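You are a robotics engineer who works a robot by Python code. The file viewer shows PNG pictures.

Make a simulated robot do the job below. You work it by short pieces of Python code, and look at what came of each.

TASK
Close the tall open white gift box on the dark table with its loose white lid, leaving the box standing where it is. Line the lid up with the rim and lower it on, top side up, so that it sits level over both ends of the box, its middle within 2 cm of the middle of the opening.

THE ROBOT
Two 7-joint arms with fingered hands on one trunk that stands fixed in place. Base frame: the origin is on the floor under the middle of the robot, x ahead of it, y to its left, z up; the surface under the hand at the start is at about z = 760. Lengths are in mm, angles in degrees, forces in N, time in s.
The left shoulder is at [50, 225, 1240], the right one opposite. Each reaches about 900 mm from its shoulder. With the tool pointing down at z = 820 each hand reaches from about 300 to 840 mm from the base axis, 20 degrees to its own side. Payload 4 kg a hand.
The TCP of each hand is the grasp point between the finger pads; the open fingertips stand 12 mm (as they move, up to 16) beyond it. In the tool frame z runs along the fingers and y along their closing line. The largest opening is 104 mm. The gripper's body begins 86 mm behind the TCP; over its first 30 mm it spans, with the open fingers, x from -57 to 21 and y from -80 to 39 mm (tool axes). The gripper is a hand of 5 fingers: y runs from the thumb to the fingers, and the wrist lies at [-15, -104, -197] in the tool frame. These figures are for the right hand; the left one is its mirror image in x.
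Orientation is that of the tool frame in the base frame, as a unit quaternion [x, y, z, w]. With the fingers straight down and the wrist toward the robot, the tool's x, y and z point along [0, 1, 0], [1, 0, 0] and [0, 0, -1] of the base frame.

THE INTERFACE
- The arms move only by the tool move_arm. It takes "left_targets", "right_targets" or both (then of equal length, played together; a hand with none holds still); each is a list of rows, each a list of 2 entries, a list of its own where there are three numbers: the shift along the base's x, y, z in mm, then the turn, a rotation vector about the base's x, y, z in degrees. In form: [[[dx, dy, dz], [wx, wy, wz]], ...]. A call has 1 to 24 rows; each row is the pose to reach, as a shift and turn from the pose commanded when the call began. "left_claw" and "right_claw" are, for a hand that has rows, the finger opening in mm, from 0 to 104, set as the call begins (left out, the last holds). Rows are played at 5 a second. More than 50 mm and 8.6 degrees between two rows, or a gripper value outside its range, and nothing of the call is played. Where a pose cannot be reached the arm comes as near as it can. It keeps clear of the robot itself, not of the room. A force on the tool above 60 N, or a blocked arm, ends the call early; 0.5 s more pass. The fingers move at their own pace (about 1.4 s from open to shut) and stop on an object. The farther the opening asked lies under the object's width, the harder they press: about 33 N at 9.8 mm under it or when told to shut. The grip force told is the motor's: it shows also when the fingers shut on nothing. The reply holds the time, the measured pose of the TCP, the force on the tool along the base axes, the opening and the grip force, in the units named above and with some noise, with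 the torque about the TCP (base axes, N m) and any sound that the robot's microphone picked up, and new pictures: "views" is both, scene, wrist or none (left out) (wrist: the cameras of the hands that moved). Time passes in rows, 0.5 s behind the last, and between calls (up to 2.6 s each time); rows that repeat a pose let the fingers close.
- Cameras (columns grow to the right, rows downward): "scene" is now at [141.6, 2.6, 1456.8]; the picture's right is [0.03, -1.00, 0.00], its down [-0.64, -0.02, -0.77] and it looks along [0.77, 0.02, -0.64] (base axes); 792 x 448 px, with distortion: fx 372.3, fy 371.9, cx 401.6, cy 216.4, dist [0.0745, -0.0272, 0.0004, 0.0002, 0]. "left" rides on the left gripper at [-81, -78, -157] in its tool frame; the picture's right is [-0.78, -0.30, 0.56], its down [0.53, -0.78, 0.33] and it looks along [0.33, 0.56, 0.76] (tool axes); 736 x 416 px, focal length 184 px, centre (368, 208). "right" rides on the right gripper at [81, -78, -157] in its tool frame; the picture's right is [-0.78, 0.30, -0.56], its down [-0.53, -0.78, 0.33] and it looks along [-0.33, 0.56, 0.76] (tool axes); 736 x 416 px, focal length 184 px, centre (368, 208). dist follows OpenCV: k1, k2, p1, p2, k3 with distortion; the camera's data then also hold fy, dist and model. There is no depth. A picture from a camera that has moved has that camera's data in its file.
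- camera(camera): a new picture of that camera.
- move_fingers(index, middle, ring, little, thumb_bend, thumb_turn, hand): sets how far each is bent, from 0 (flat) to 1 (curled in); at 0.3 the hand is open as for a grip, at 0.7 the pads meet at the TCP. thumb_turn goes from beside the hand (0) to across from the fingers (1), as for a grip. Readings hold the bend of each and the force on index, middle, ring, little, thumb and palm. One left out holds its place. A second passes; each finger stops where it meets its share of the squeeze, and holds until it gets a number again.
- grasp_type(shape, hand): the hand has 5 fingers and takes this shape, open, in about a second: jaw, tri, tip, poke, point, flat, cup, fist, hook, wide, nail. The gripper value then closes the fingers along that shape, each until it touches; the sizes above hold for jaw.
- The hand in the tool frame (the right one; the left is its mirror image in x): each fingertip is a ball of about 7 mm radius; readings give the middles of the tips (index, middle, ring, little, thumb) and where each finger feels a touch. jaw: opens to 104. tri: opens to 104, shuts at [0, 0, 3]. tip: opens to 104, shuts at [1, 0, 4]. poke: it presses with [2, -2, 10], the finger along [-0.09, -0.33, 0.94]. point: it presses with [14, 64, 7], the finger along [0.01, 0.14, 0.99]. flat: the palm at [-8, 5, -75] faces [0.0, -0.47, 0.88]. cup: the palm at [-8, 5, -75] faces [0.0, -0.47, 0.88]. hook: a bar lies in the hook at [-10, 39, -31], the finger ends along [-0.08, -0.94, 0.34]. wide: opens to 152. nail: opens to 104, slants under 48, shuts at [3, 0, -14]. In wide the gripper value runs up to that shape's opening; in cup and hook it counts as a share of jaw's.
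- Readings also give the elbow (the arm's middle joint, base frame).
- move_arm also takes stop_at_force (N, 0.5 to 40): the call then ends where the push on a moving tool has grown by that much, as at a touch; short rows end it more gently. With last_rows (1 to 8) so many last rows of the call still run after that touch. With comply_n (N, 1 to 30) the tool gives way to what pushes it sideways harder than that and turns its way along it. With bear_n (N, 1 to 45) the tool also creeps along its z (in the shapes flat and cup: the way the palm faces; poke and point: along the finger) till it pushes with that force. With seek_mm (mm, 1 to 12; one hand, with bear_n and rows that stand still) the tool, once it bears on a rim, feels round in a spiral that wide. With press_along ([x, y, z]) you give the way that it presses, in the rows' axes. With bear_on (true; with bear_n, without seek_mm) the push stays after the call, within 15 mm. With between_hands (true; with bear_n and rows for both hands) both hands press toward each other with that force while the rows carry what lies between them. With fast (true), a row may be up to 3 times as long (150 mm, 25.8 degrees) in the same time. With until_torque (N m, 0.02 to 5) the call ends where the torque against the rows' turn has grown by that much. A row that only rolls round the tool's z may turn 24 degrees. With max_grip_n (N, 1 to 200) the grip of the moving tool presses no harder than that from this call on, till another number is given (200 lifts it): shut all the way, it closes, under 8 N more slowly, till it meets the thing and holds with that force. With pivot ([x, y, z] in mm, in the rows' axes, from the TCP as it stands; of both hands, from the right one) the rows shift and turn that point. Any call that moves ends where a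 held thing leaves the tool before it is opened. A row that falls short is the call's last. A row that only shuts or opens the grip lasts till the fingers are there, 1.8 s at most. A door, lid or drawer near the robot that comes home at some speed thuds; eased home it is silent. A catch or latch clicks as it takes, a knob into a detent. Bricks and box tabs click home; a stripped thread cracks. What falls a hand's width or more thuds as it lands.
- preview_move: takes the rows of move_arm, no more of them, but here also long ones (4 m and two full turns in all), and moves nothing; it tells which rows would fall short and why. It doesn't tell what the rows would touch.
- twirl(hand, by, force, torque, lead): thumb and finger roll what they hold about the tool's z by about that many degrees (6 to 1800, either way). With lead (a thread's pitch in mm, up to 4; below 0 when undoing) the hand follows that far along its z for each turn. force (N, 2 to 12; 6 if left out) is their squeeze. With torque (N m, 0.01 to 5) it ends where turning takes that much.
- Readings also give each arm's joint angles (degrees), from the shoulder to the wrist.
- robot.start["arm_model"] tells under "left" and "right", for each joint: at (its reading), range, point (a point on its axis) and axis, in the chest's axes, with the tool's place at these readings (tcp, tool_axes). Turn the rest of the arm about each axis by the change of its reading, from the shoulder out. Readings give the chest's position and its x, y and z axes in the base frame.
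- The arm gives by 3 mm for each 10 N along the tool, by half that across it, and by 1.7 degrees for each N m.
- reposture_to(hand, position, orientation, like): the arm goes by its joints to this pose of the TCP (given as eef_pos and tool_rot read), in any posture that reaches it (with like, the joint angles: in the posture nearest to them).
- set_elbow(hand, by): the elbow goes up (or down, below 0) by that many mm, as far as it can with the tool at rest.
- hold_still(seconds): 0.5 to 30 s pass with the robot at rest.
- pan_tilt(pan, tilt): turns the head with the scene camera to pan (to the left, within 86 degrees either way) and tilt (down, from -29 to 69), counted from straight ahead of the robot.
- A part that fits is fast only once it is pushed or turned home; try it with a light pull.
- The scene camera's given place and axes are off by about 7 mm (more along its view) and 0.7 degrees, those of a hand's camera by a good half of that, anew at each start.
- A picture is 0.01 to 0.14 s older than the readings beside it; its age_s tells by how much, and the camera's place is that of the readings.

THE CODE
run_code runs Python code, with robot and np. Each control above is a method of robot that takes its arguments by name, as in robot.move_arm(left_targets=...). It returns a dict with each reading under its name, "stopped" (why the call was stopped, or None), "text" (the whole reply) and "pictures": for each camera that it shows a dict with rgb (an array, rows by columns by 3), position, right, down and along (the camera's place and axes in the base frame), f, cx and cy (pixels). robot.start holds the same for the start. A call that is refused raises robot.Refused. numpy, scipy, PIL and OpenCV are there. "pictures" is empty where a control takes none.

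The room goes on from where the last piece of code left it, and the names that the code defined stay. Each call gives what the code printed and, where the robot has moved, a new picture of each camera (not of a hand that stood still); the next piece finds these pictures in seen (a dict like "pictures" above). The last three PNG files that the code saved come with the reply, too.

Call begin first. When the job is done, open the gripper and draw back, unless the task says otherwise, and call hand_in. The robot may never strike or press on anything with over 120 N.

Request:
begin()

```text
The code runs in /workdir/runs/start0.
time: 0.0
left_eef_pos: [497.0, 225.8, 1068.9]
left_tool_rot: [0.699, 0.715, 0.0, 0.001]
left_ft_force: [0.1, -0.2, -0.2]
left_ft_torque: [0.01, 0.01, 0.0]
left_finger_gap: 103.6
left_gripper_force: 0.2
left_shape: jaw
left_bend: [0.3, 0.3, 0.3, 0.3, 0.3, 0.97]
left_finger forces: [0.0, 0.0, 0.0, 0.1, 0.1, 0.0]
left_fingertips: [[-5.8, 57.8, 2.9], [11.4, 59.3, 4.4], [27.6, 60.4, -0.4], [43.2, 57.1, -18.6], [0.3, -58.5, 2.5]]
left_joint angles: [55.3, 53.1, -43.4, 126.3, 50.0, -96.5, 55.1]
left_elbow: [241.0, 493.1, 1126.4]
right_eef_pos: [507.7, -145.7, 1138.1]
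right_tool_rot: [0.699, 0.715, 0.0, 0.001]
right_ft_force: [0.6, 0.1, -1.0]
right_ft_torque: [0.0, 0.01, -0.01]
right_finger_gap: 103.4
right_gripper_force: 0.0
right_shape: jaw
right_bend: [0.3, 0.3, 0.3, 0.3, 0.3, 0.97]
right_finger forces: [0.0, 0.0, 0.1, 0.0, 0.0, 0.0]
right_fingertips: [[5.9, 58.2, 3.2], [-11.0, 59.6, 4.4], [-28.2, 59.0, 0.3], [-42.7, 57.6, -18.5], [-0.2, -59.1, 1.4]]
right_joint angles: [94.0, 47.3, -77.1, 120.7, 65.4, -90.1, 69.7]
right_elbow: [303.1, -469.7, 1261.6]
chest position: [-0.8, -0.9, 1239.9]
chest axes: [[1.0, 0.0, 0.0], [0.0, 1.0, 0.0], [0.0, 0.0, 1.0]]
head pan, tilt: [1.6, 39.5]
at 0 s; pictures: scene, right, left
```

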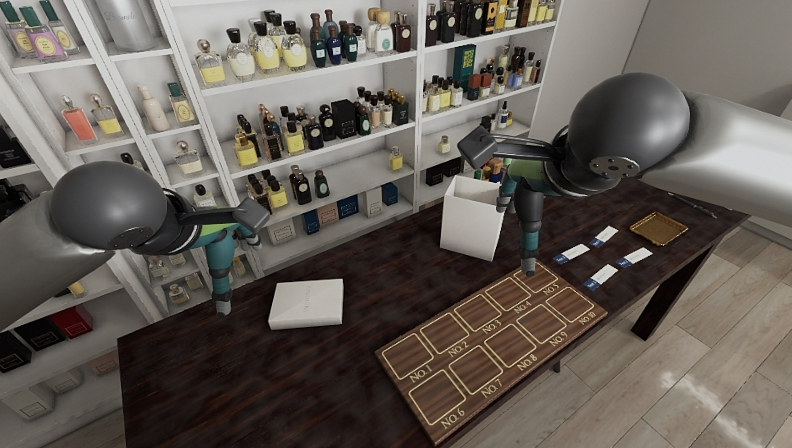

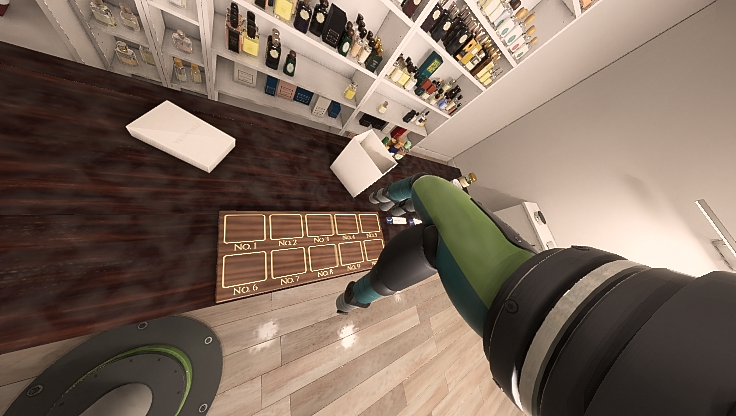

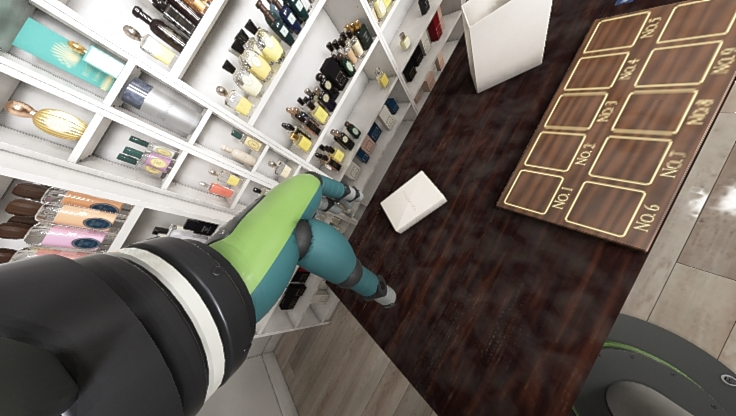

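```python
import numpy as np, cv2
from PIL import Image
print(robot.start.keys())
for k,p in robot.start['pictures'].items():
    print(k,{a:(b if a!='rgb' else b.shape) for a,b in p.items()})
print(robot.start['arm_model'])
def crop(p,box,s,name):
    im=Image.fromarray(p['rgb']).crop(box)
    im=im.resize((im.width*s,im.height*s),Image.BICUBIC); im.save(name)
P0=robot.start['pictures']
crop(P0['scene'],(240,140,560,360),4,'a.png')
crop(P0['right'],(100,70,420,230),4,'b.png')
crop(P0['left'],(340,0,600,260),4,'c.png')
```

```text
dict_keys(['stopped', 'text', 'time', 'left_eef_pos', 'left_tool_rot', 'left_ft_force', 'left_ft_torque', 'left_finger_gap', 'left_gripper_force', 'left_shape', 'left_bend', 'left_finger forces', 'left_fingertips', 'left_joint angles', 'left_elbow', 'right_eef_pos', 'right_tool_rot', 'right_ft_force', 'right_ft_torque', 'right_finger_gap', 'right_gripper_force', 'right_shape', 'right_bend', 'right_finger forces', 'right_fingertips', 'right_joint angles', 'right_elbow', 'chest position', 'chest axes', 'head pan, tilt', 'pictures', 'arm_model'])
scene {'position': array([ 141.6,    2.6, 1456.8]), 'right': array([ 0.0285, -0.9996,  0.    ]), 'down': array([-0.636 , -0.0181, -0.7715]), 'along': array([ 0.7712,  0.022 , -0.6362]), 'f': 372.3, 'cx': 401.6, 'cy': 216.4, 'fy': 371.9, 'dist': array([ 0.0745, -0.0272,  0.0004,  0.0002,  0.    ]), 'model': 'radial', 'age_s': 0.035, 'rgb': (448, 792, 3)}
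right {'position': array([ 427.8,  -65.4, 1294.8]), 'right': array([ 0.3139, -0.7699,  0.5557]), 'down': array([-0.765 , -0.5517, -0.3321]), 'along': array([ 0.5622, -0.3209, -0.7622]), 'f': 184.1, 'cx': 368.0, 'cy': 208.0, 'age_s': 0.052, 'rgb': (416, 736, 3)}
left {'position': array([ 420.5,  142.9, 1225.3]), 'right': array([-0.2782, -0.7832, -0.556 ]), 'down': array([-0.79  ,  0.5159, -0.3313]), 'along': array([ 0.5463,  0.3471, -0.7623]), 'f': 184.1, 'cx': 368.0, 'cy': 208.0, 'age_s': 0.026, 'rgb': (416, 736, 3)}
{'left': {'at': [55.35, 53.05, -43.45, 126.3, 50.0, -96.46, 55.14], 'range': [[-66.0, 170.0], [-23.0, 147.0], [-147.0, 147.0], [2.0, 144.0], [-164.0, 164.0], [-115.0, 115.0], [-172.0, 172.0]], 'point': [[50.0, 155.0, 0.0], [50.0, 225.0, 0.0], [101.9, 308.9, -35.9], [240.4, 496.4, -113.9], [301.3, 419.3, -70.5], [392.0, 238.4, 26.4], [425.1, 239.1, -17.5]], 'axis': [[0.0, -1.0, 0.0], [0.5686, 0.0, 0.8226], [-0.4944, -0.7992, 0.3418], [0.0862, -0.4364, -0.8956], [-0.4044, 0.8063, -0.4318], [-0.6421, -0.5864, -0.4938], [-0.6017, -0.0136, 0.7986]], 'slides': [False, False, False, False, False, False, False], 'tcp': [496.8, 225.7, -170.8], 'tool_axes': [[-0.0228, 0.9997, -0.0001], [0.9997, 0.0228, 0.0], [0.0, -0.0001, -1.0]]}, 'right': {'at': [94.01, 47.32, -77.12, 120.75, 65.36, -90.08, 69.7], 'range': [[-66.0, 170.0], [-23.0, 147.0], [-147.0, 147.0], [2.0, 144.0], [-164.0, 164.0], [-115.0, 115.0], [-172.0, 172.0]], 'point': [[50.0, -155.0, 0.0], [50.0, -225.0, 0.0], [121.0, -302.2, 5.0], [300.7, -469.1, 22.0], [346.4, -375.3, 47.8], [403.7, -163.5, 94.9], [436.8, -162.7, 50.9]], 'axis': [[0.0, -1.0, 0.0], [0.0698, 0.0, -0.9976], [0.6763, -0.7351, 0.0473], [-0.2315, -0.1511, 0.961], [0.2552, 0.9438, 0.2099], [0.7568, -0.3301, 0.5642], [0.6015, 0.0136, -0.7988]],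 'slides': [False, False, False, False, False, False, False], 'tcp': [507.7, -146.1, -102.4], 'tool_axes': [[-0.0224, 0.9997, 0.0001], [0.9997, 0.0224, -0.0002], [-0.0002, 0.0001, -1.0]]}}
at 0 s; pictures: a.png, b.png, c.png
```

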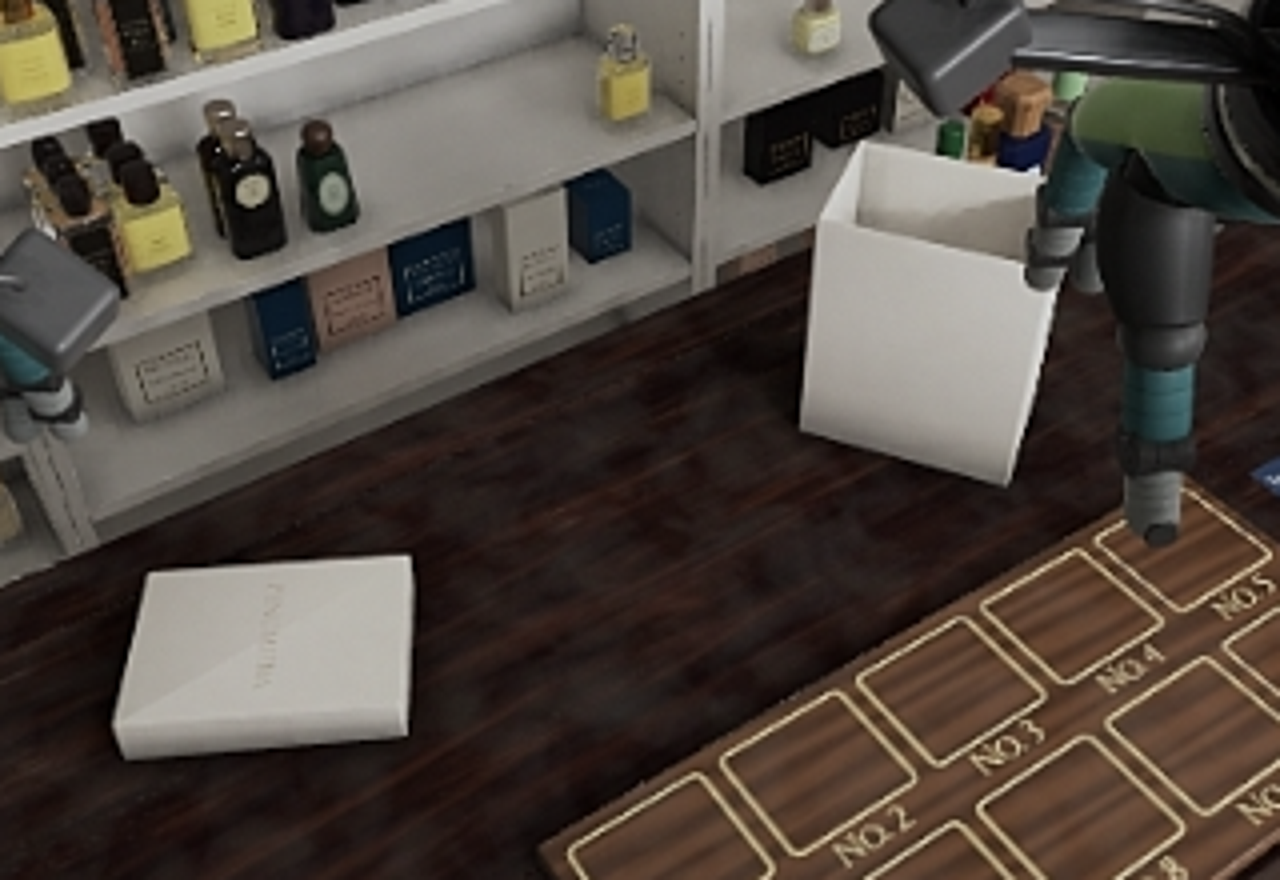

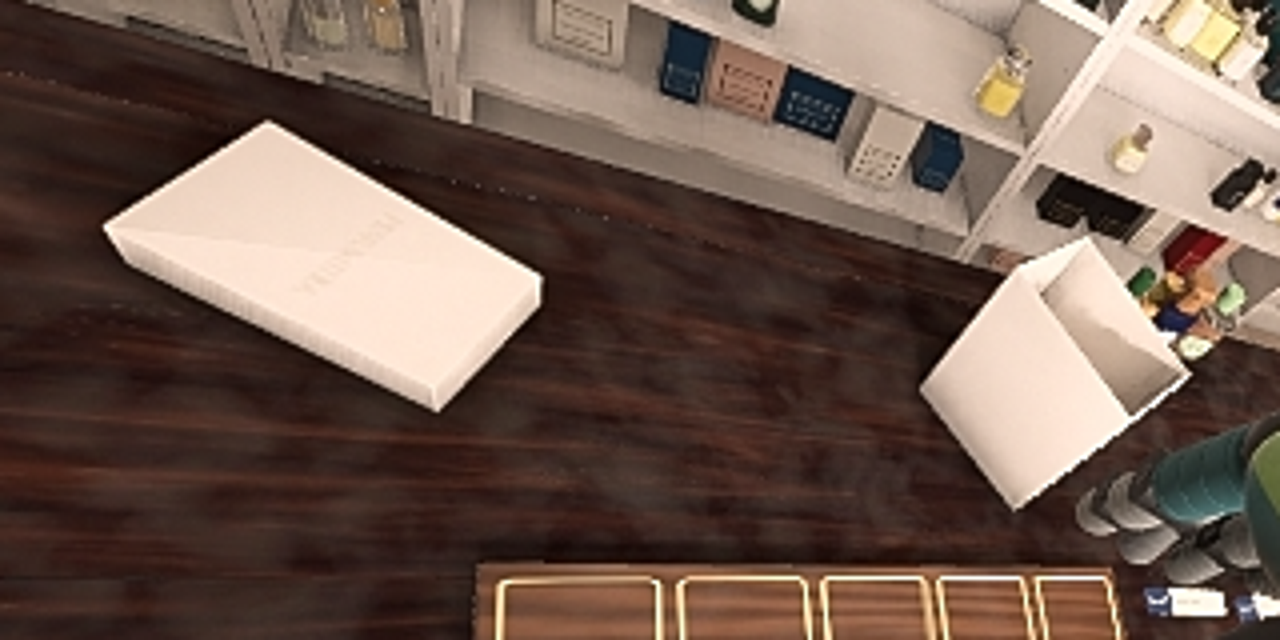

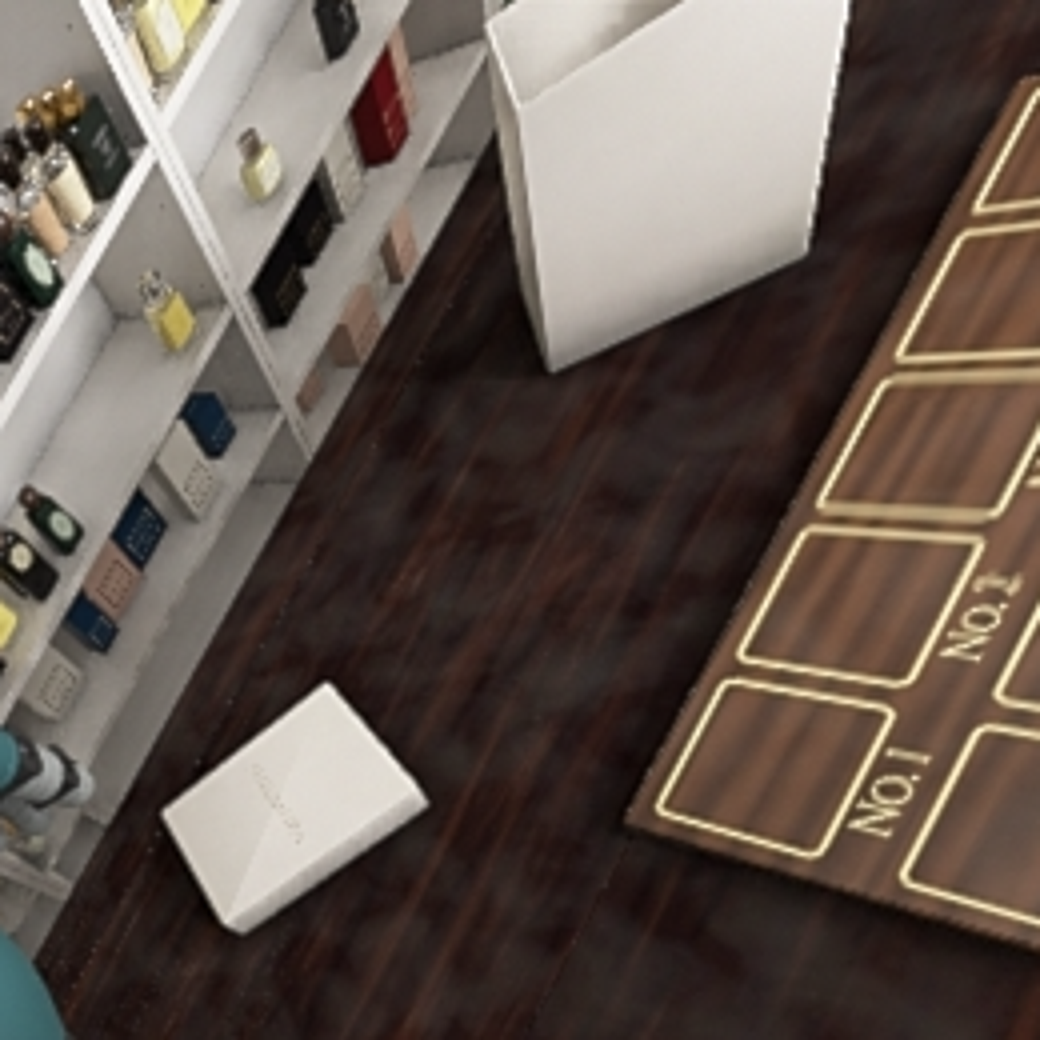

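```python
def ray(p,uv):
    u,v=uv
    if 'dist' in p:
        K=np.array([[p['f'],0,p['cx']],[0,p['fy'],p['cy']],[0,0,1]])
        x,y=cv2.undistortPoints(np.array([[[u,v]]],float),K,np.array(p['dist']))[0,0]
    else:
        x=(u-p['cx'])/p['f']; y=(v-p['cy'])/p['f']
    d=x*np.array(p['right'])+y*np.array(p['down'])+np.array(p['along'])
    return np.array(p['position'],float),d/np.linalg.norm(d)
def proj(p,X):
    d=np.array(X,float)-p['position']
    x=d@p['right']/(d@p['along']); y=d@p['down']/(d@p['along'])
    if 'dist' in p:
        k1,k2,p1,p2,k3=p['dist']; r=x*x+y*y
        c=1+k1*r+k2*r*r+k3*r**3
        x,y=x*c+2*p1*x*y+p2*(r+2*x*x), y*c+p1*(r+2*y*y)+2*p2*x*y
        return np.array([p['cx']+p['f']*x,p['cy']+p['fy']*y])
    return np.array([p['cx']+p['f']*x,p['cy']+p['f']*y])
def tri(obs):
    A=np.zeros((3,3));b=np.zeros(3)
    for p,uv in obs:
        o,d=ray(p,uv); M=np.eye(3)-np.outer(d,d); A+=M;b+=M@o
    X=np.linalg.solve(A,b)
    return X,[np.round(proj(p,X)-uv,1) for p,uv in obs]
def onz(p,uv,z):
    o,d=ray(p,uv); return o+d*(z-o[2])/d[2]
def cv(o,s): return lambda x,y: np.array([o[0]+(x+.5)/s-.5,o[1]+(y+.5)/s-.5])
a=cv((240,140),4);b=cv((100,70),4);c=cv((340,0),4)
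S,R_,L=P0['scene'],P0['right'],P0['left']
pts={'FL':[(S,a(148,573)),(R_,b(268,121)),(L,c(162,815))],
'FR':[(S,a(411,556)),(R_,b(541,277)),(L,c(328,681))],
'NR':[(S,a(408,706)),(R_,b(437,385)),(L,c(418,797))],
'NL':[(S,a(112,722)),(R_,b(104,228)),(L,c(224,921))],
'NLb':[(S,a(123,757)),(R_,b(128,263)),(L,c(241,934))],
'NRb':[(S,a(408,737)),(R_,b(437,411)),(L,c(429,803))],
'box nl bot':[(S,a(801,430)),(R_,b(920,390)),(L,c(552,372))],
'box nr bot':[(S,a(1007,486)),(R_,b(1016,511)),(L,c(808,254))],
'box nl top':[(S,a(820,219)),(R_,b(1019,266)),(L,c(523,104))],
'box fl top':[(S,a(862,141)),(R_,b(1088,237)),(L,c(487,22))],
}
np.set_printoptions(precision=1,suppress=True)
for k,o in pts.items(): print(k,*tri(o))
print(onz(R_,b(1190,373),930),onz(R_,b(1130,415),930))
```

```text
FL [726.2 310.2 771.3] [array([ 2.7, -2.8]), array([0.7, 0.2]), array([-0.4,  3.1])]
FR [734.9 154.1 782.8] [array([ 2.8, -3.5]), array([-0.4, -0.4]), array([0.2, 3.7])]
NR [637.  145.7 767.5] [array([ 1.3, -2.4]), array([0.3, 0.8]), array([-0.6,  2.1])]
NL [620.3 297.1 773.3] [array([ 3.3, -2.5]), array([ 2. , -0.9]), array([-0.4,  4.1])]
NLb [621.8 300.1 738.4] [array([ 2.8, -2.4]), array([ 1.9, -0.6]), array([-0.4,  3.5])]
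NRb [633.  143.8 748.5] [array([ 2.7, -3.4]), array([ 0.5, -0.4]), array([-0.1,  4. ])]
box nl bot [871.5 -86.  759.1] [array([ 2.3, -2.7]), array([-1.1, -0.7]), array([0.7, 2.6])]
box nr bot [ 824.3 -215.9  758.3] [array([ 2.4, -2.6]), array([-1.3, -0.8]), array([0.8, 2.6])]
box nl top [866.4 -85.4 938.3] [array([ 2.6, -2.9]), array([-2.2, -0.4]), array([0.6, 2.2])]
box fl top [ 952.9 -117.1  936.7] [array([ 2.3, -2.5]), array([-1.9, -0.9]), array([1.2, 1.9])]
[ 919.6 -254.6  930. ] [ 833.2 -218.7  930. ]
at 0 s; pictures: none, as the robot has not moved
```

```python
from scipy.spatial.transform import Rotation as Rot, Slerp
last=dict(robot.start)
def upd(r):
    global last
    last.update({k:v for k,v in r.items() if k!='pictures'}); return r
def pose(h):
    return np.array(last[h+'_eef_pos'],float),Rot.from_quat(last[h+'_tool_rot'])
CMD={h:pose(h) for h in ('left','right')}
def sync(h): CMD[h]=pose(h)
def Rdown(yaw=0,pitch=0,roll=0):
    # yaw about base z; pitch>0 fingers forward; roll about the tool y
    R0=Rot.from_matrix(np.array([[0,1,0],[1,0,0],[0,0,-1]]).T)
    return Rot.from_euler('z',yaw,degrees=True)*Rot.from_euler('x',roll,degrees=True)*Rot.from_euler('y',-pitch,degrees=True)*R0
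def rows_to(h,p,R=None,step=30,astep=6,n=None):
    p0,R0=CMD[h]
    if R is None: R=R0
    d=np.array(p,float)-p0; w=np.degrees((R*R0.inv()).as_rotvec())
    if n is None: n=max(1,int(np.ceil(max(np.linalg.norm(d)/step,np.linalg.norm(w)/astep))))
    return [[list(map(float,d*i/n)),list(map(float,w*i/n))] for i in range(1,n+1)]
def brief(h):
    print(h,'t',last['time'],'pos',last[h+'_eef_pos'],'rot',last[h+'_tool_rot'],'F',last[h+'_ft_force'],'T',last[h+'_ft_torque'],'gap',last[h+'_finger_gap'],'grip',last[h+'_gripper_force'],'ff',last[h+'_finger forces'],'stopped',last['stopped'])
def go(h,p,R=None,step=30,astep=6,hold=0,**kw):
    if R is None: R=CMD[h][1]
    rows=rows_to(h,p,R,step,astep)
    if len(rows)+hold>24:
        p0,R0=CMD[h]
        go(h,(p0+np.array(p))/2,Slerp([0,1],Rot.concatenate([R0,R]))(0.5),step,astep,0,**kw)
        if last['stopped']: return last
        return go(h,p,R,step,astep,hold,**kw)
    rows+= [rows[-1]]*hold
    r=upd(robot.move_arm(**{h+'_targets':rows},**kw))
    if r['stopped']: sync(h); print(r['text'][:600])
    else: CMD[h]=(np.array(p,float),R)
    return r
def prev(h,p,R=None):
    r=robot.preview_move(**{h+'_targets':rows_to(h,p,R,n=6)}); print(r['text']); return r
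VIEWS=[]
def snap(cam):
    r=robot.camera(camera=cam); p=r['pictures'][cam]; p['cam']=cam
    VIEWS.append(p); return p
for k in P0: P0[k]['cam']=k; VIEWS.append(P0[k])
go('right',(690,-290,1110),Rdown(0),hold=2); brief('right')
go('left',(590,310,950),Rdown(0),hold=2); brief('left')
r1=snap('right'); l1=snap('left'); s1=snap('scene')
```

```text
right t 2.1 pos [688.9, -290.2, 1109.3] rot [0.707, 0.707, 0.0, -0.004] F [0.7, 0.6, -0.1] T [0.02, -0.02, 0.0] gap 103.7 grip 0.0 ff [0.0, 0.0, 0.0, 0.0, 0.1, 0.0] stopped None
left t 4.0 pos [588.6, 309.6, 949.3] rot [0.707, 0.708, 0.001, 0.0] F [0.5, 0.0, -0.3] T [-0.03, 0.0, 0.02] gap 103.6 grip 0.1 ff [0.0, 0.1, 0.0, 0.1, 0.0, 0.0] stopped None
at 4 s; pictures: scene, right, left
```

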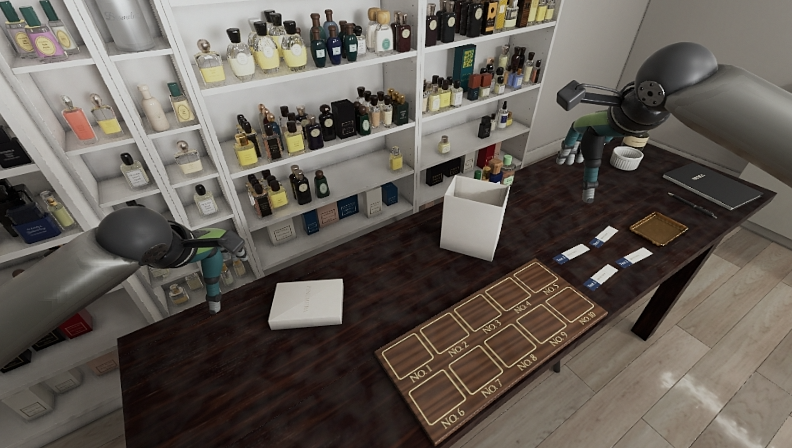

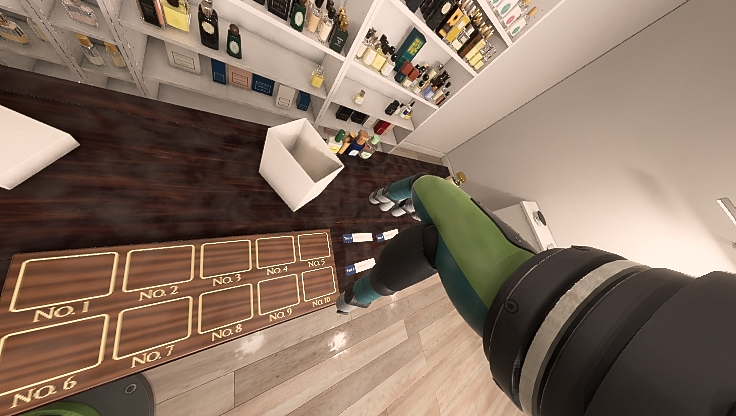

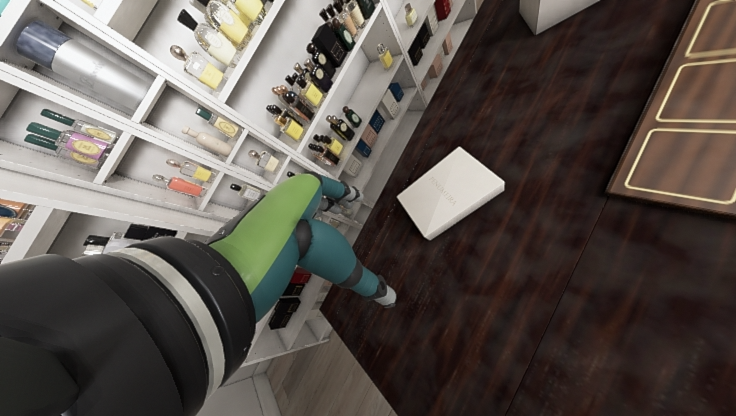

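```python
go('right',(800,-230,1050),Rdown(0,15),hold=2); brief('right'); r2=snap('right')
go('right',(760,-100,1040),Rdown(0,10),hold=2); brief('right'); r3=snap('right')
go('right',(700,-260,990),Rdown(10,15),hold=2); brief('right'); r4=snap('right')
go('left',(680,330,880),Rdown(0),hold=2); brief('left'); l2=snap('left')
go('left',(640,200,880),Rdown(0),hold=2); brief('left'); l3=snap('left')
go('left',(560,300,860),Rdown(0,15),hold=2); brief('left'); l4=snap('left')
def sheet(ps,name,cols=2):
    ims=[p['rgb'] for p in ps]
    while len(ims)%cols: ims.append(np.zeros_like(ims[0]))
    Image.fromarray(np.vstack([np.hstack(ims[i:i+cols]) for i in range(0,len(ims),cols)])).save(name)
sheet([r2,r3,r4,l2,l3,l4],'a.png')
```

```text
right t 5.5 pos [799.9, -229.8, 1048.7] rot [0.701, 0.701, 0.093, 0.089] F [-0.2, 0.7, -0.4] T [0.0, -0.01, -0.02] gap 103.7 grip 0.1 ff [0.0, 0.0, 0.1, 0.1, 0.0, 0.0] stopped None
right t 7.0 pos [758.3, -100.8, 1038.9] rot [0.704, 0.704, 0.063, 0.062] F [0.7, 0.0, -0.4] T [0.0, 0.0, 0.01] gap 103.7 grip 0.1 ff [0.0, 0.0, 0.0, 0.1, 0.1, 0.1] stopped None
right t 8.8 pos [700.3, -261.8, 989.3] rot [0.637, 0.759, 0.104, 0.083] F [0.0, 0.1, -0.4] T [-0.01, -0.04, 0.04] gap 103.7 grip 0.1 ff [0.0, 0.0, 0.0, 0.0, 0.0, 0.1] stopped None
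left t 10.1 pos [679.1, 328.5, 879.2] rot [0.707, 0.708, 0.0, 0.0] F [-0.2, -0.1, -0.1] T [0.0, 0.02, -0.02] gap 103.6 grip 0.0 ff [0.0, 0.1, 0.1, 0.0, 0.1, 0.0] stopped None
left t 11.6 pos [639.5, 200.2, 880.9] rot [0.707, 0.708, 0.001, 0.0] F [0.1, -0.1, -0.1] T [0.0, -0.01, -0.02] gap 103.6 grip 0.0 ff [0.0, 0.0, 0.0, 0.0, 0.1, 0.0] stopped None
left t 13.4 pos [559.6, 299.3, 859.8] rot [0.7, 0.702, 0.092, 0.09] F [-0.2, -0.1, 0.4] T [0.02, -0.02, 0.01] gap 103.6 grip 0.1 ff [0.1, 0.1, 0.0, 0.0, 0.0, 0.0] stopped None
at 13 s; pictures: scene, right, left, a.png
```

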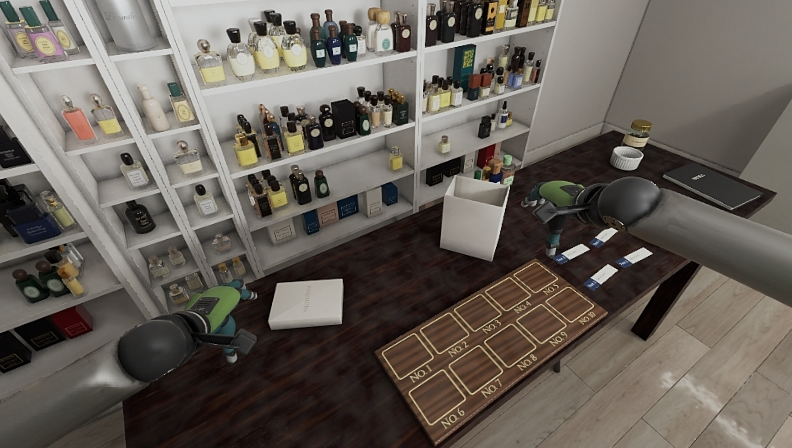

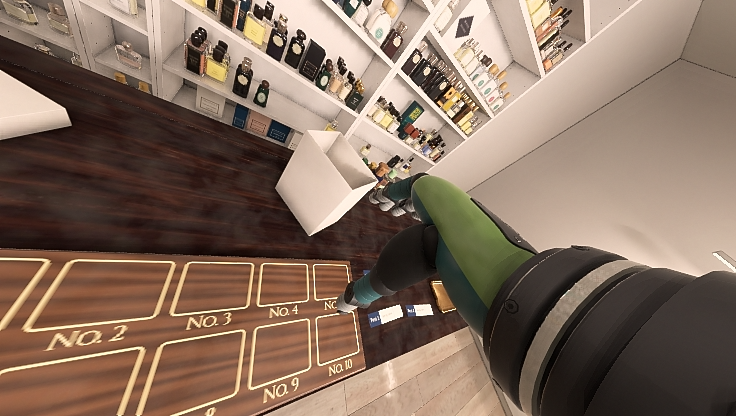

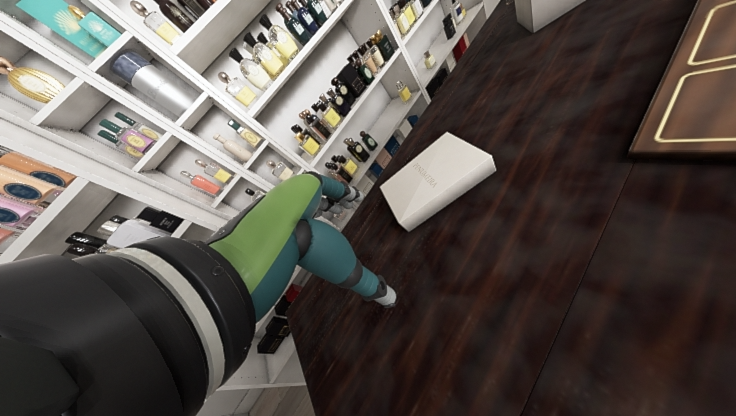

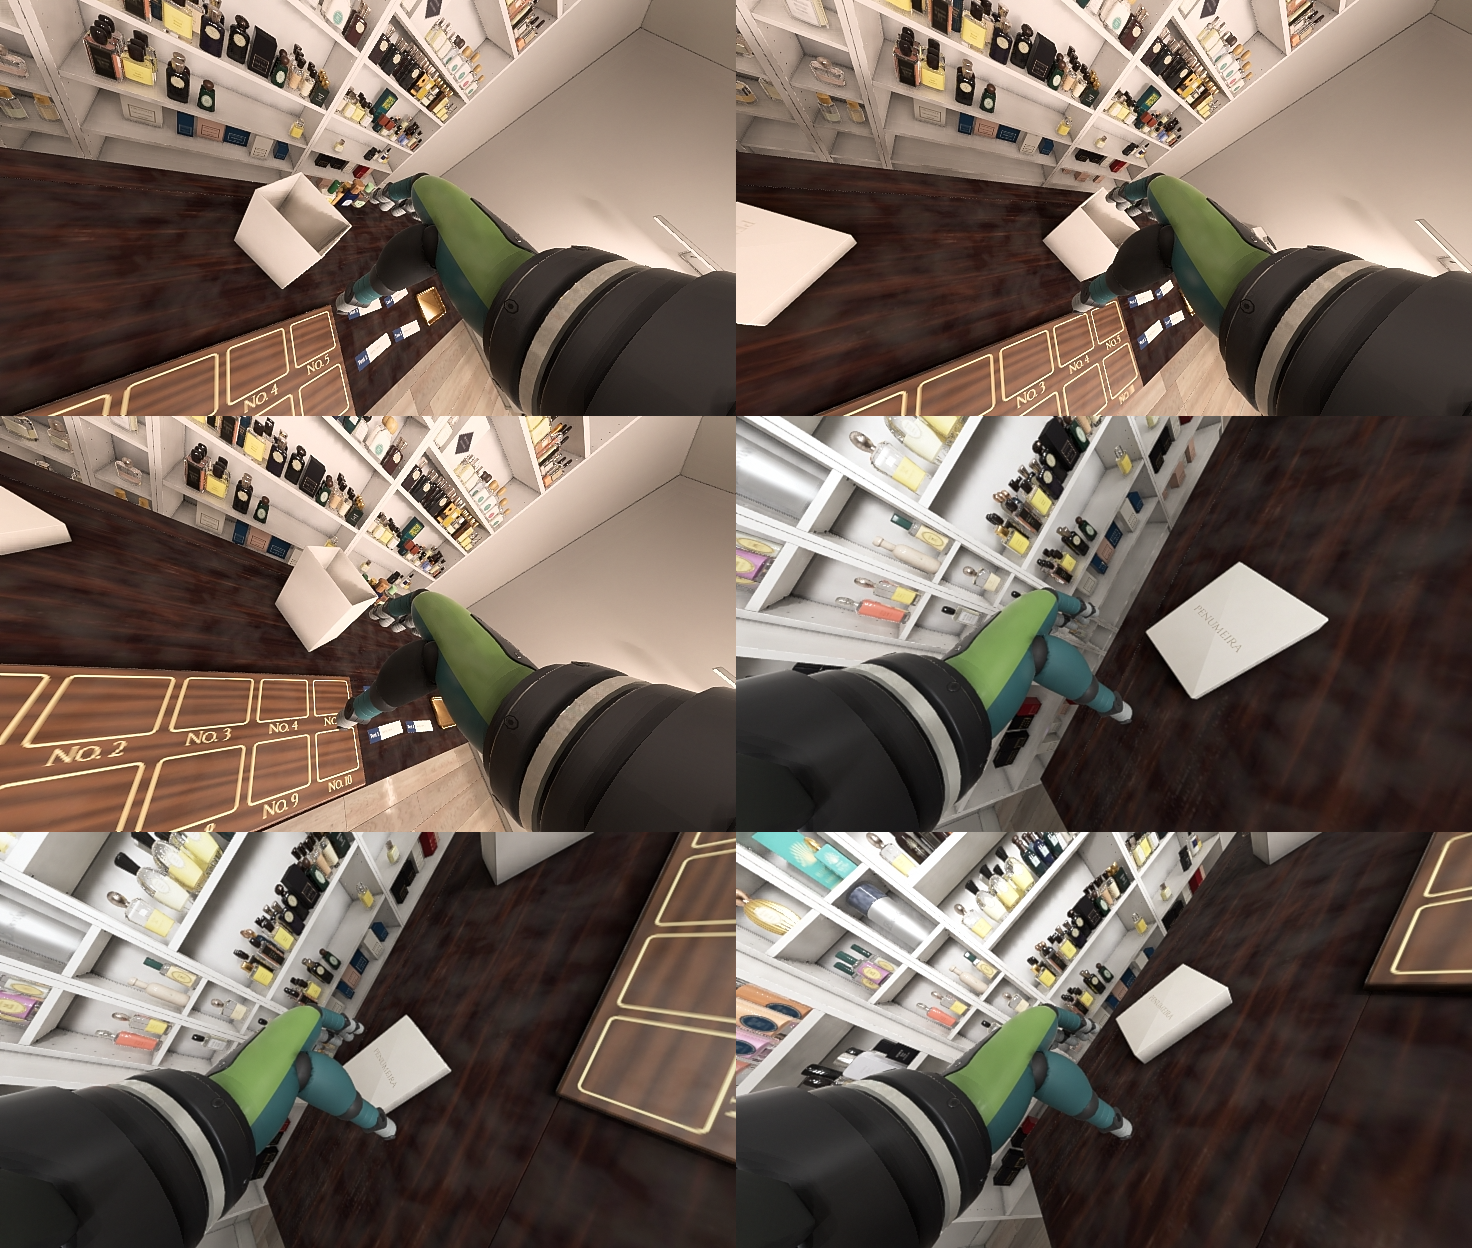

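```python
from scipy.optimize import least_squares
sift=cv2.SIFT_create(nfeatures=4000,contrastThreshold=0.02)
def feats(p):
    if 'kp' in p: return
    g=cv2.cvtColor(p['rgb'],cv2.COLOR_RGB2GRAY); g=cv2.resize(g,None,fx=2,fy=2,interpolation=cv2.INTER_CUBIC)
    m=np.full(g.shape,255,np.uint8)
    if p['cam']=='right': cv2.fillPoly(m,[2*np.array([[330,320],[365,185],[430,165],[540,240],[736,260],[736,416],[485,416],[440,290]])],0)
    if p['cam']=='left': cv2.fillPoly(m,[2*np.array([[406,320],[371,185],[306,165],[196,235],[0,255],[0,416],[251,416],[296,290]])],0)
    k,d=sift.detectAndCompute(g,m)
    p['kp']=(np.array([x.pt for x in k])+.5)/2-.5-0.125; d=np.sqrt(d/(d.sum(1,keepdims=True)+1e-9)); p['des']=d.astype(np.float32)
    if 'dist' in p:
        K=np.array([[p['f'],0,p['cx']],[0,p['fy'],p['cy']],[0,0,1]])
        p['n']=cv2.undistortPoints(p['kp'][:,None,:],K,np.array(p['dist']))[:,0]
    else: p['n']=(p['kp']-[p['cx'],p['cy']])/p['f']
def axes(p): return np.array([p['right'],p['down'],p['along']]).T
def corr(p,x):
    i={'scene':0,'left':6,'right':12}[p['cam']]
    A=axes(p); return p['position']+A@x[i:i+3], A@Rot.from_rotvec(np.radians(x[i+3:i+6])).as_matrix()
def epi(pa,pb,na,nb,x):
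    oa,Aa=corr(pa,x); ob,Ab=corr(pb,x)
    da=np.c_[na,np.ones(len(na))]@Aa.T; db=np.c_[nb,np.ones(len(nb))]@Ab.T
    t=ob-oa; t=t/np.linalg.norm(t)
    la=np.cross(t,db); lb=np.cross(t,da)
    e=(la*da).sum(1)
    ga=(la@Aa)[:,:2]/pa['f']; gb=(lb@Ab)[:,:2]/pb['f']
    return e/np.sqrt((ga**2).sum(1)+(gb**2).sum(1))
bf=cv2.BFMatcher()
def build(V,x,thr):
    M=[]
    for p in V: feats(p)
    for i in range(len(V)):
        for j in range(i+1,len(V)):
            if np.linalg.norm(V[i]['position']-V[j]['position'])<60: continue
            ms=[m for m,n in bf.knnMatch(V[i]['des'],V[j]['des'],k=2) if m.distance<0.72*n.distance]
            if len(ms)<8: continue
            na=V[i]['n'][[m.queryIdx for m in ms]]; nb=V[j]['n'][[m.trainIdx for m in ms]]
            ok=np.abs(epi(V[i],V[j],na,nb,x))<thr
            if ok.sum()>=8: M.append((V[i],V[j],na[ok],nb[ok]))
    return M
sig=np.array([4,4,6,.5,.5,.5]+[2.5,2.5,3,.3,.3,.3]*2)
XC=np.zeros(18)
for thr in (6,2):
    M=build(VIEWS,XC,thr)
    f=lambda x: np.concatenate([epi(*m,x)/np.sqrt(max(1,len(m[2])/20))/0.4 for m in M]+[x/sig])
    s=least_squares(f,XC,loss='soft_l1'); XC=s.x
    print(len(M),sum(len(m[2]) for m in M),np.round(XC,2).tolist(),np.median(np.abs(np.concatenate([epi(*m,XC) for m in M]))))
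print(np.round(np.sqrt(np.diag(np.linalg.inv(s.jac.T@s.jac))),2).tolist())
def C(p):
    o,A=corr(p,XC); q=dict(p); q.update(position=o,right=A[:,0],down=A[:,1],along=A[:,2]); return q
for k,o in pts.items(): print(k,*tri([(C(p),u) for p,u in o]))
```

```text
44 4815 [2.85, 9.11, 1.57, 1.23, 0.55, 0.75, -2.84, 2.99, -1.78, 0.48, -0.02, 0.2, -5.94, 1.08, -0.09, 0.3, 0.68, 0.75] 0.23090786672327587
44 4631 [4.08, 3.22, 1.12, 1.13, 0.55, 0.75, -2.71, 3.43, -5.17, 0.59, -0.08, 0.22, -4.24, -0.84, -0.45, 0.29, 0.72, 0.74] 0.2196668247282686
[2.21, 1.9, 1.73, 0.07, 0.05, 0.05, 1.7, 1.78, 1.53, 0.06, 0.06, 0.06, 2.19, 1.11, 1.14, 0.06, 0.06, 0.05]
FL [727.7 300.7 788.6] [array([-0.2,  0.1]), array([-0.,  0.]), array([ 0.1, -0.1])]
FR [738.7 148.8 793.8] [array([-0.2, -0.7]), array([0.3, 0.1]), array([0.3, 0.6])]
NR [638.9 140.6 782.6] [array([-1.6,  0.2]), array([0.1, 1.4]), array([-0.1, -1.5])]
NL [622.3 287.7 791.9] [array([0.4, 0.2]), array([ 0.1, -1. ]), array([0.2, 0.5])]
NLb [623.8 290.3 758.9] [array([0. , 0.3]), array([-0.1, -0.6]), array([0.2, 0.1])]
NRb [635.8 139.1 762.8] [array([-0.2, -0.7]), array([0.4, 0.2]), array([0.2, 0.6])]
box nl bot [878.4 -92.2 764.9] [array([-0.1, -0.3]), array([ 0.1, -0.1]), array([0.2, 0.3])]
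box nr bot [ 828.6 -221.7  764.2] [array([ 0.2, -0.4]), array([-0.1,  0. ]), array([0. , 0.4])]
box nl top [874.3 -92.7 942.3] [array([-0.1, -0.7]), array([-0.2,  0.4]), array([0. , 0.2])]
box fl top [ 965.3 -126.7  939.5] [array([-0.2, -0.4]), array([ 0.1, -0. ]), array([0.4, 0.5])]
at 13 s; pictures: none, as the robot has not moved
```

```python
from scipy.ndimage import map_coordinates, gaussian_filter
def corners(m):
    cx,cy,yaw,W,Ln,z0,z1=m[:7]
    u=np.array([np.cos(np.radians(yaw)),np.sin(np.radians(yaw)),0]); v=np.array([-u[1],u[0],0])
    return np.array([[cx,cy,z]+a*W/2*u+b*Ln/2*v for z in (z0,z1) for a,b in ((-1,-1),(1,-1),(1,1),(-1,1))])
ED=[(0,1),(1,2),(2,3),(3,0),(4,5),(5,6),(6,7),(7,4),(0,4),(1,5),(2,6),(3,7)]
def overlay(p,Xs,s=4,pad=15,size=None,draw=True):
    q=C(p); U=np.array([proj(q,X) for X in np.vstack(Xs)])
    x0,y0=np.maximum(U.min(0)-pad,0).astype(int); x1,y1=np.minimum(U.max(0)+pad,p['rgb'].shape[1::-1]).astype(int)
    if size: s=size/max(x1-x0,y1-y0)
    im=cv2.resize(p['rgb'][y0:y1,x0:x1],None,fx=s,fy=s,interpolation=cv2.INTER_CUBIC)
    if draw:
      for X,col in zip(Xs,[(255,0,0),(0,200,255),(0,255,0)]):
        U=(np.array([proj(q,x) for x in X])-[x0,y0]+.5)*s-.5
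        for i,j in ED: cv2.line(im,tuple(np.round(U[i]*16).astype(int)),tuple(np.round(U[j]*16).astype(int)),col,1,cv2.LINE_AA,4)
    if size:
        o=np.zeros((size+2,size+2,3),np.uint8); o[:im.shape[0],:im.shape[1]]=im; im=o
    return im
def tile(ims,name,cols=3):
    ims=list(ims)
    while len(ims)%cols: ims.append(np.zeros_like(ims[0]))
    Image.fromarray(np.vstack([np.hstack(ims[i:i+cols]) for i in range(0,len(ims),cols)])).save(name)
def silh(q,X):
    U=np.array([proj(q,x) for x in X]); h=cv2.convexHull(U.astype(np.float32),returnPoints=False)[:,0]
    return U,[(h[i],h[(i+1)%len(h)]) for i in range(len(h))]
def edgeobs(p,X,rng=4,mind=50,keep=None):
    q=C(p); U,E=silh(q,X); g=p['rgb'].astype(float).min(2); out=[]
    for i,j in E:
        d=U[j]-U[i]; Ln=np.linalg.norm(d)
        if Ln<5: continue
        n=np.array([d[1],-d[0]])/Ln
        if n@(U[i]-U.mean(0))<0: n=-n
        for t in np.linspace(.15,.85,max(2,int(Ln/5))):
            c=U[i]+t*d
            if not(6<c[0]<g.shape[1]-6 and 6<c[1]<g.shape[0]-6): continue
            ss=np.arange(-rng-2,rng+2.01,.25); pr=map_coordinates(g,[c[1]+ss*n[1],c[0]+ss*n[0]],order=1)
            dg=pr[:-8]-pr[8:]; k=np.argmax(dg)
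            if dg[k]<mind or pr[max(k-2,0)]<120 or pr[min(k+10,len(pr)-1)]>70: continue
            w=pr[k:k+8]-pr[k+1:k+9]; w=np.maximum(w,0); s0=(w*(ss[k:k+8]+.125)).sum()/w.sum()
            out.append((q,i,j,c+s0*n))
    return out
def edgeres(obs,X):
    r=[];cache={}
    for q,i,j,u in obs:
        if id(q) not in cache: cache[id(q)]=np.array([proj(q,x) for x in X])
        U=cache[id(q)]; d=U[j]-U[i]; r.append((d[0]*(u-U[i])[1]-d[1]*(u-U[i])[0])/np.linalg.norm(d))
    return np.array(r)
def fit(m,V,fn=corners,rngs=(5,3,2),prior=None):
    m=np.array(m,float)
    for rg in rngs:
        obs=sum([edgeobs(p,fn(m),rg) for p in V],[])
        m0=m.copy()
        s=least_squares(lambda m:np.r_[edgeres(obs,fn(m)),(m-m0)*0.01,prior(m) if prior else []],m,loss='soft_l1',f_scale=.4); m=s.x
    print(len(obs),'rms',np.sqrt(np.mean(edgeres(obs,fn(m))**2)).round(2),m)
    return m
LV=[S,R_,L,l1,l2,l4,r1]
lid=fit([682,219,-5,105,152,762,788],LV)
BV=[S,s1,R_,L,r1,r2,r4,l1,l3]
box=fit([897,-174,-21,96,139,762,941],BV)
tile([overlay(p,[corners(lid)],size=480) for p in [s1,R_,L,l1,l2,l4]],'a.png')
tile([overlay(p,[corners(box)],size=480) for p in [s1,R_,L,r1,r2,r4]],'b.png')
```

```text
350 rms 0.4 [682.  219.8   5.7 106.3 150.2 760.8 791.5]
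247 rms 0.61 [ 901.4 -175.   -20.8   96.3  141.4  761.3  936.1]
at 13 s; pictures: a.png, b.png
```

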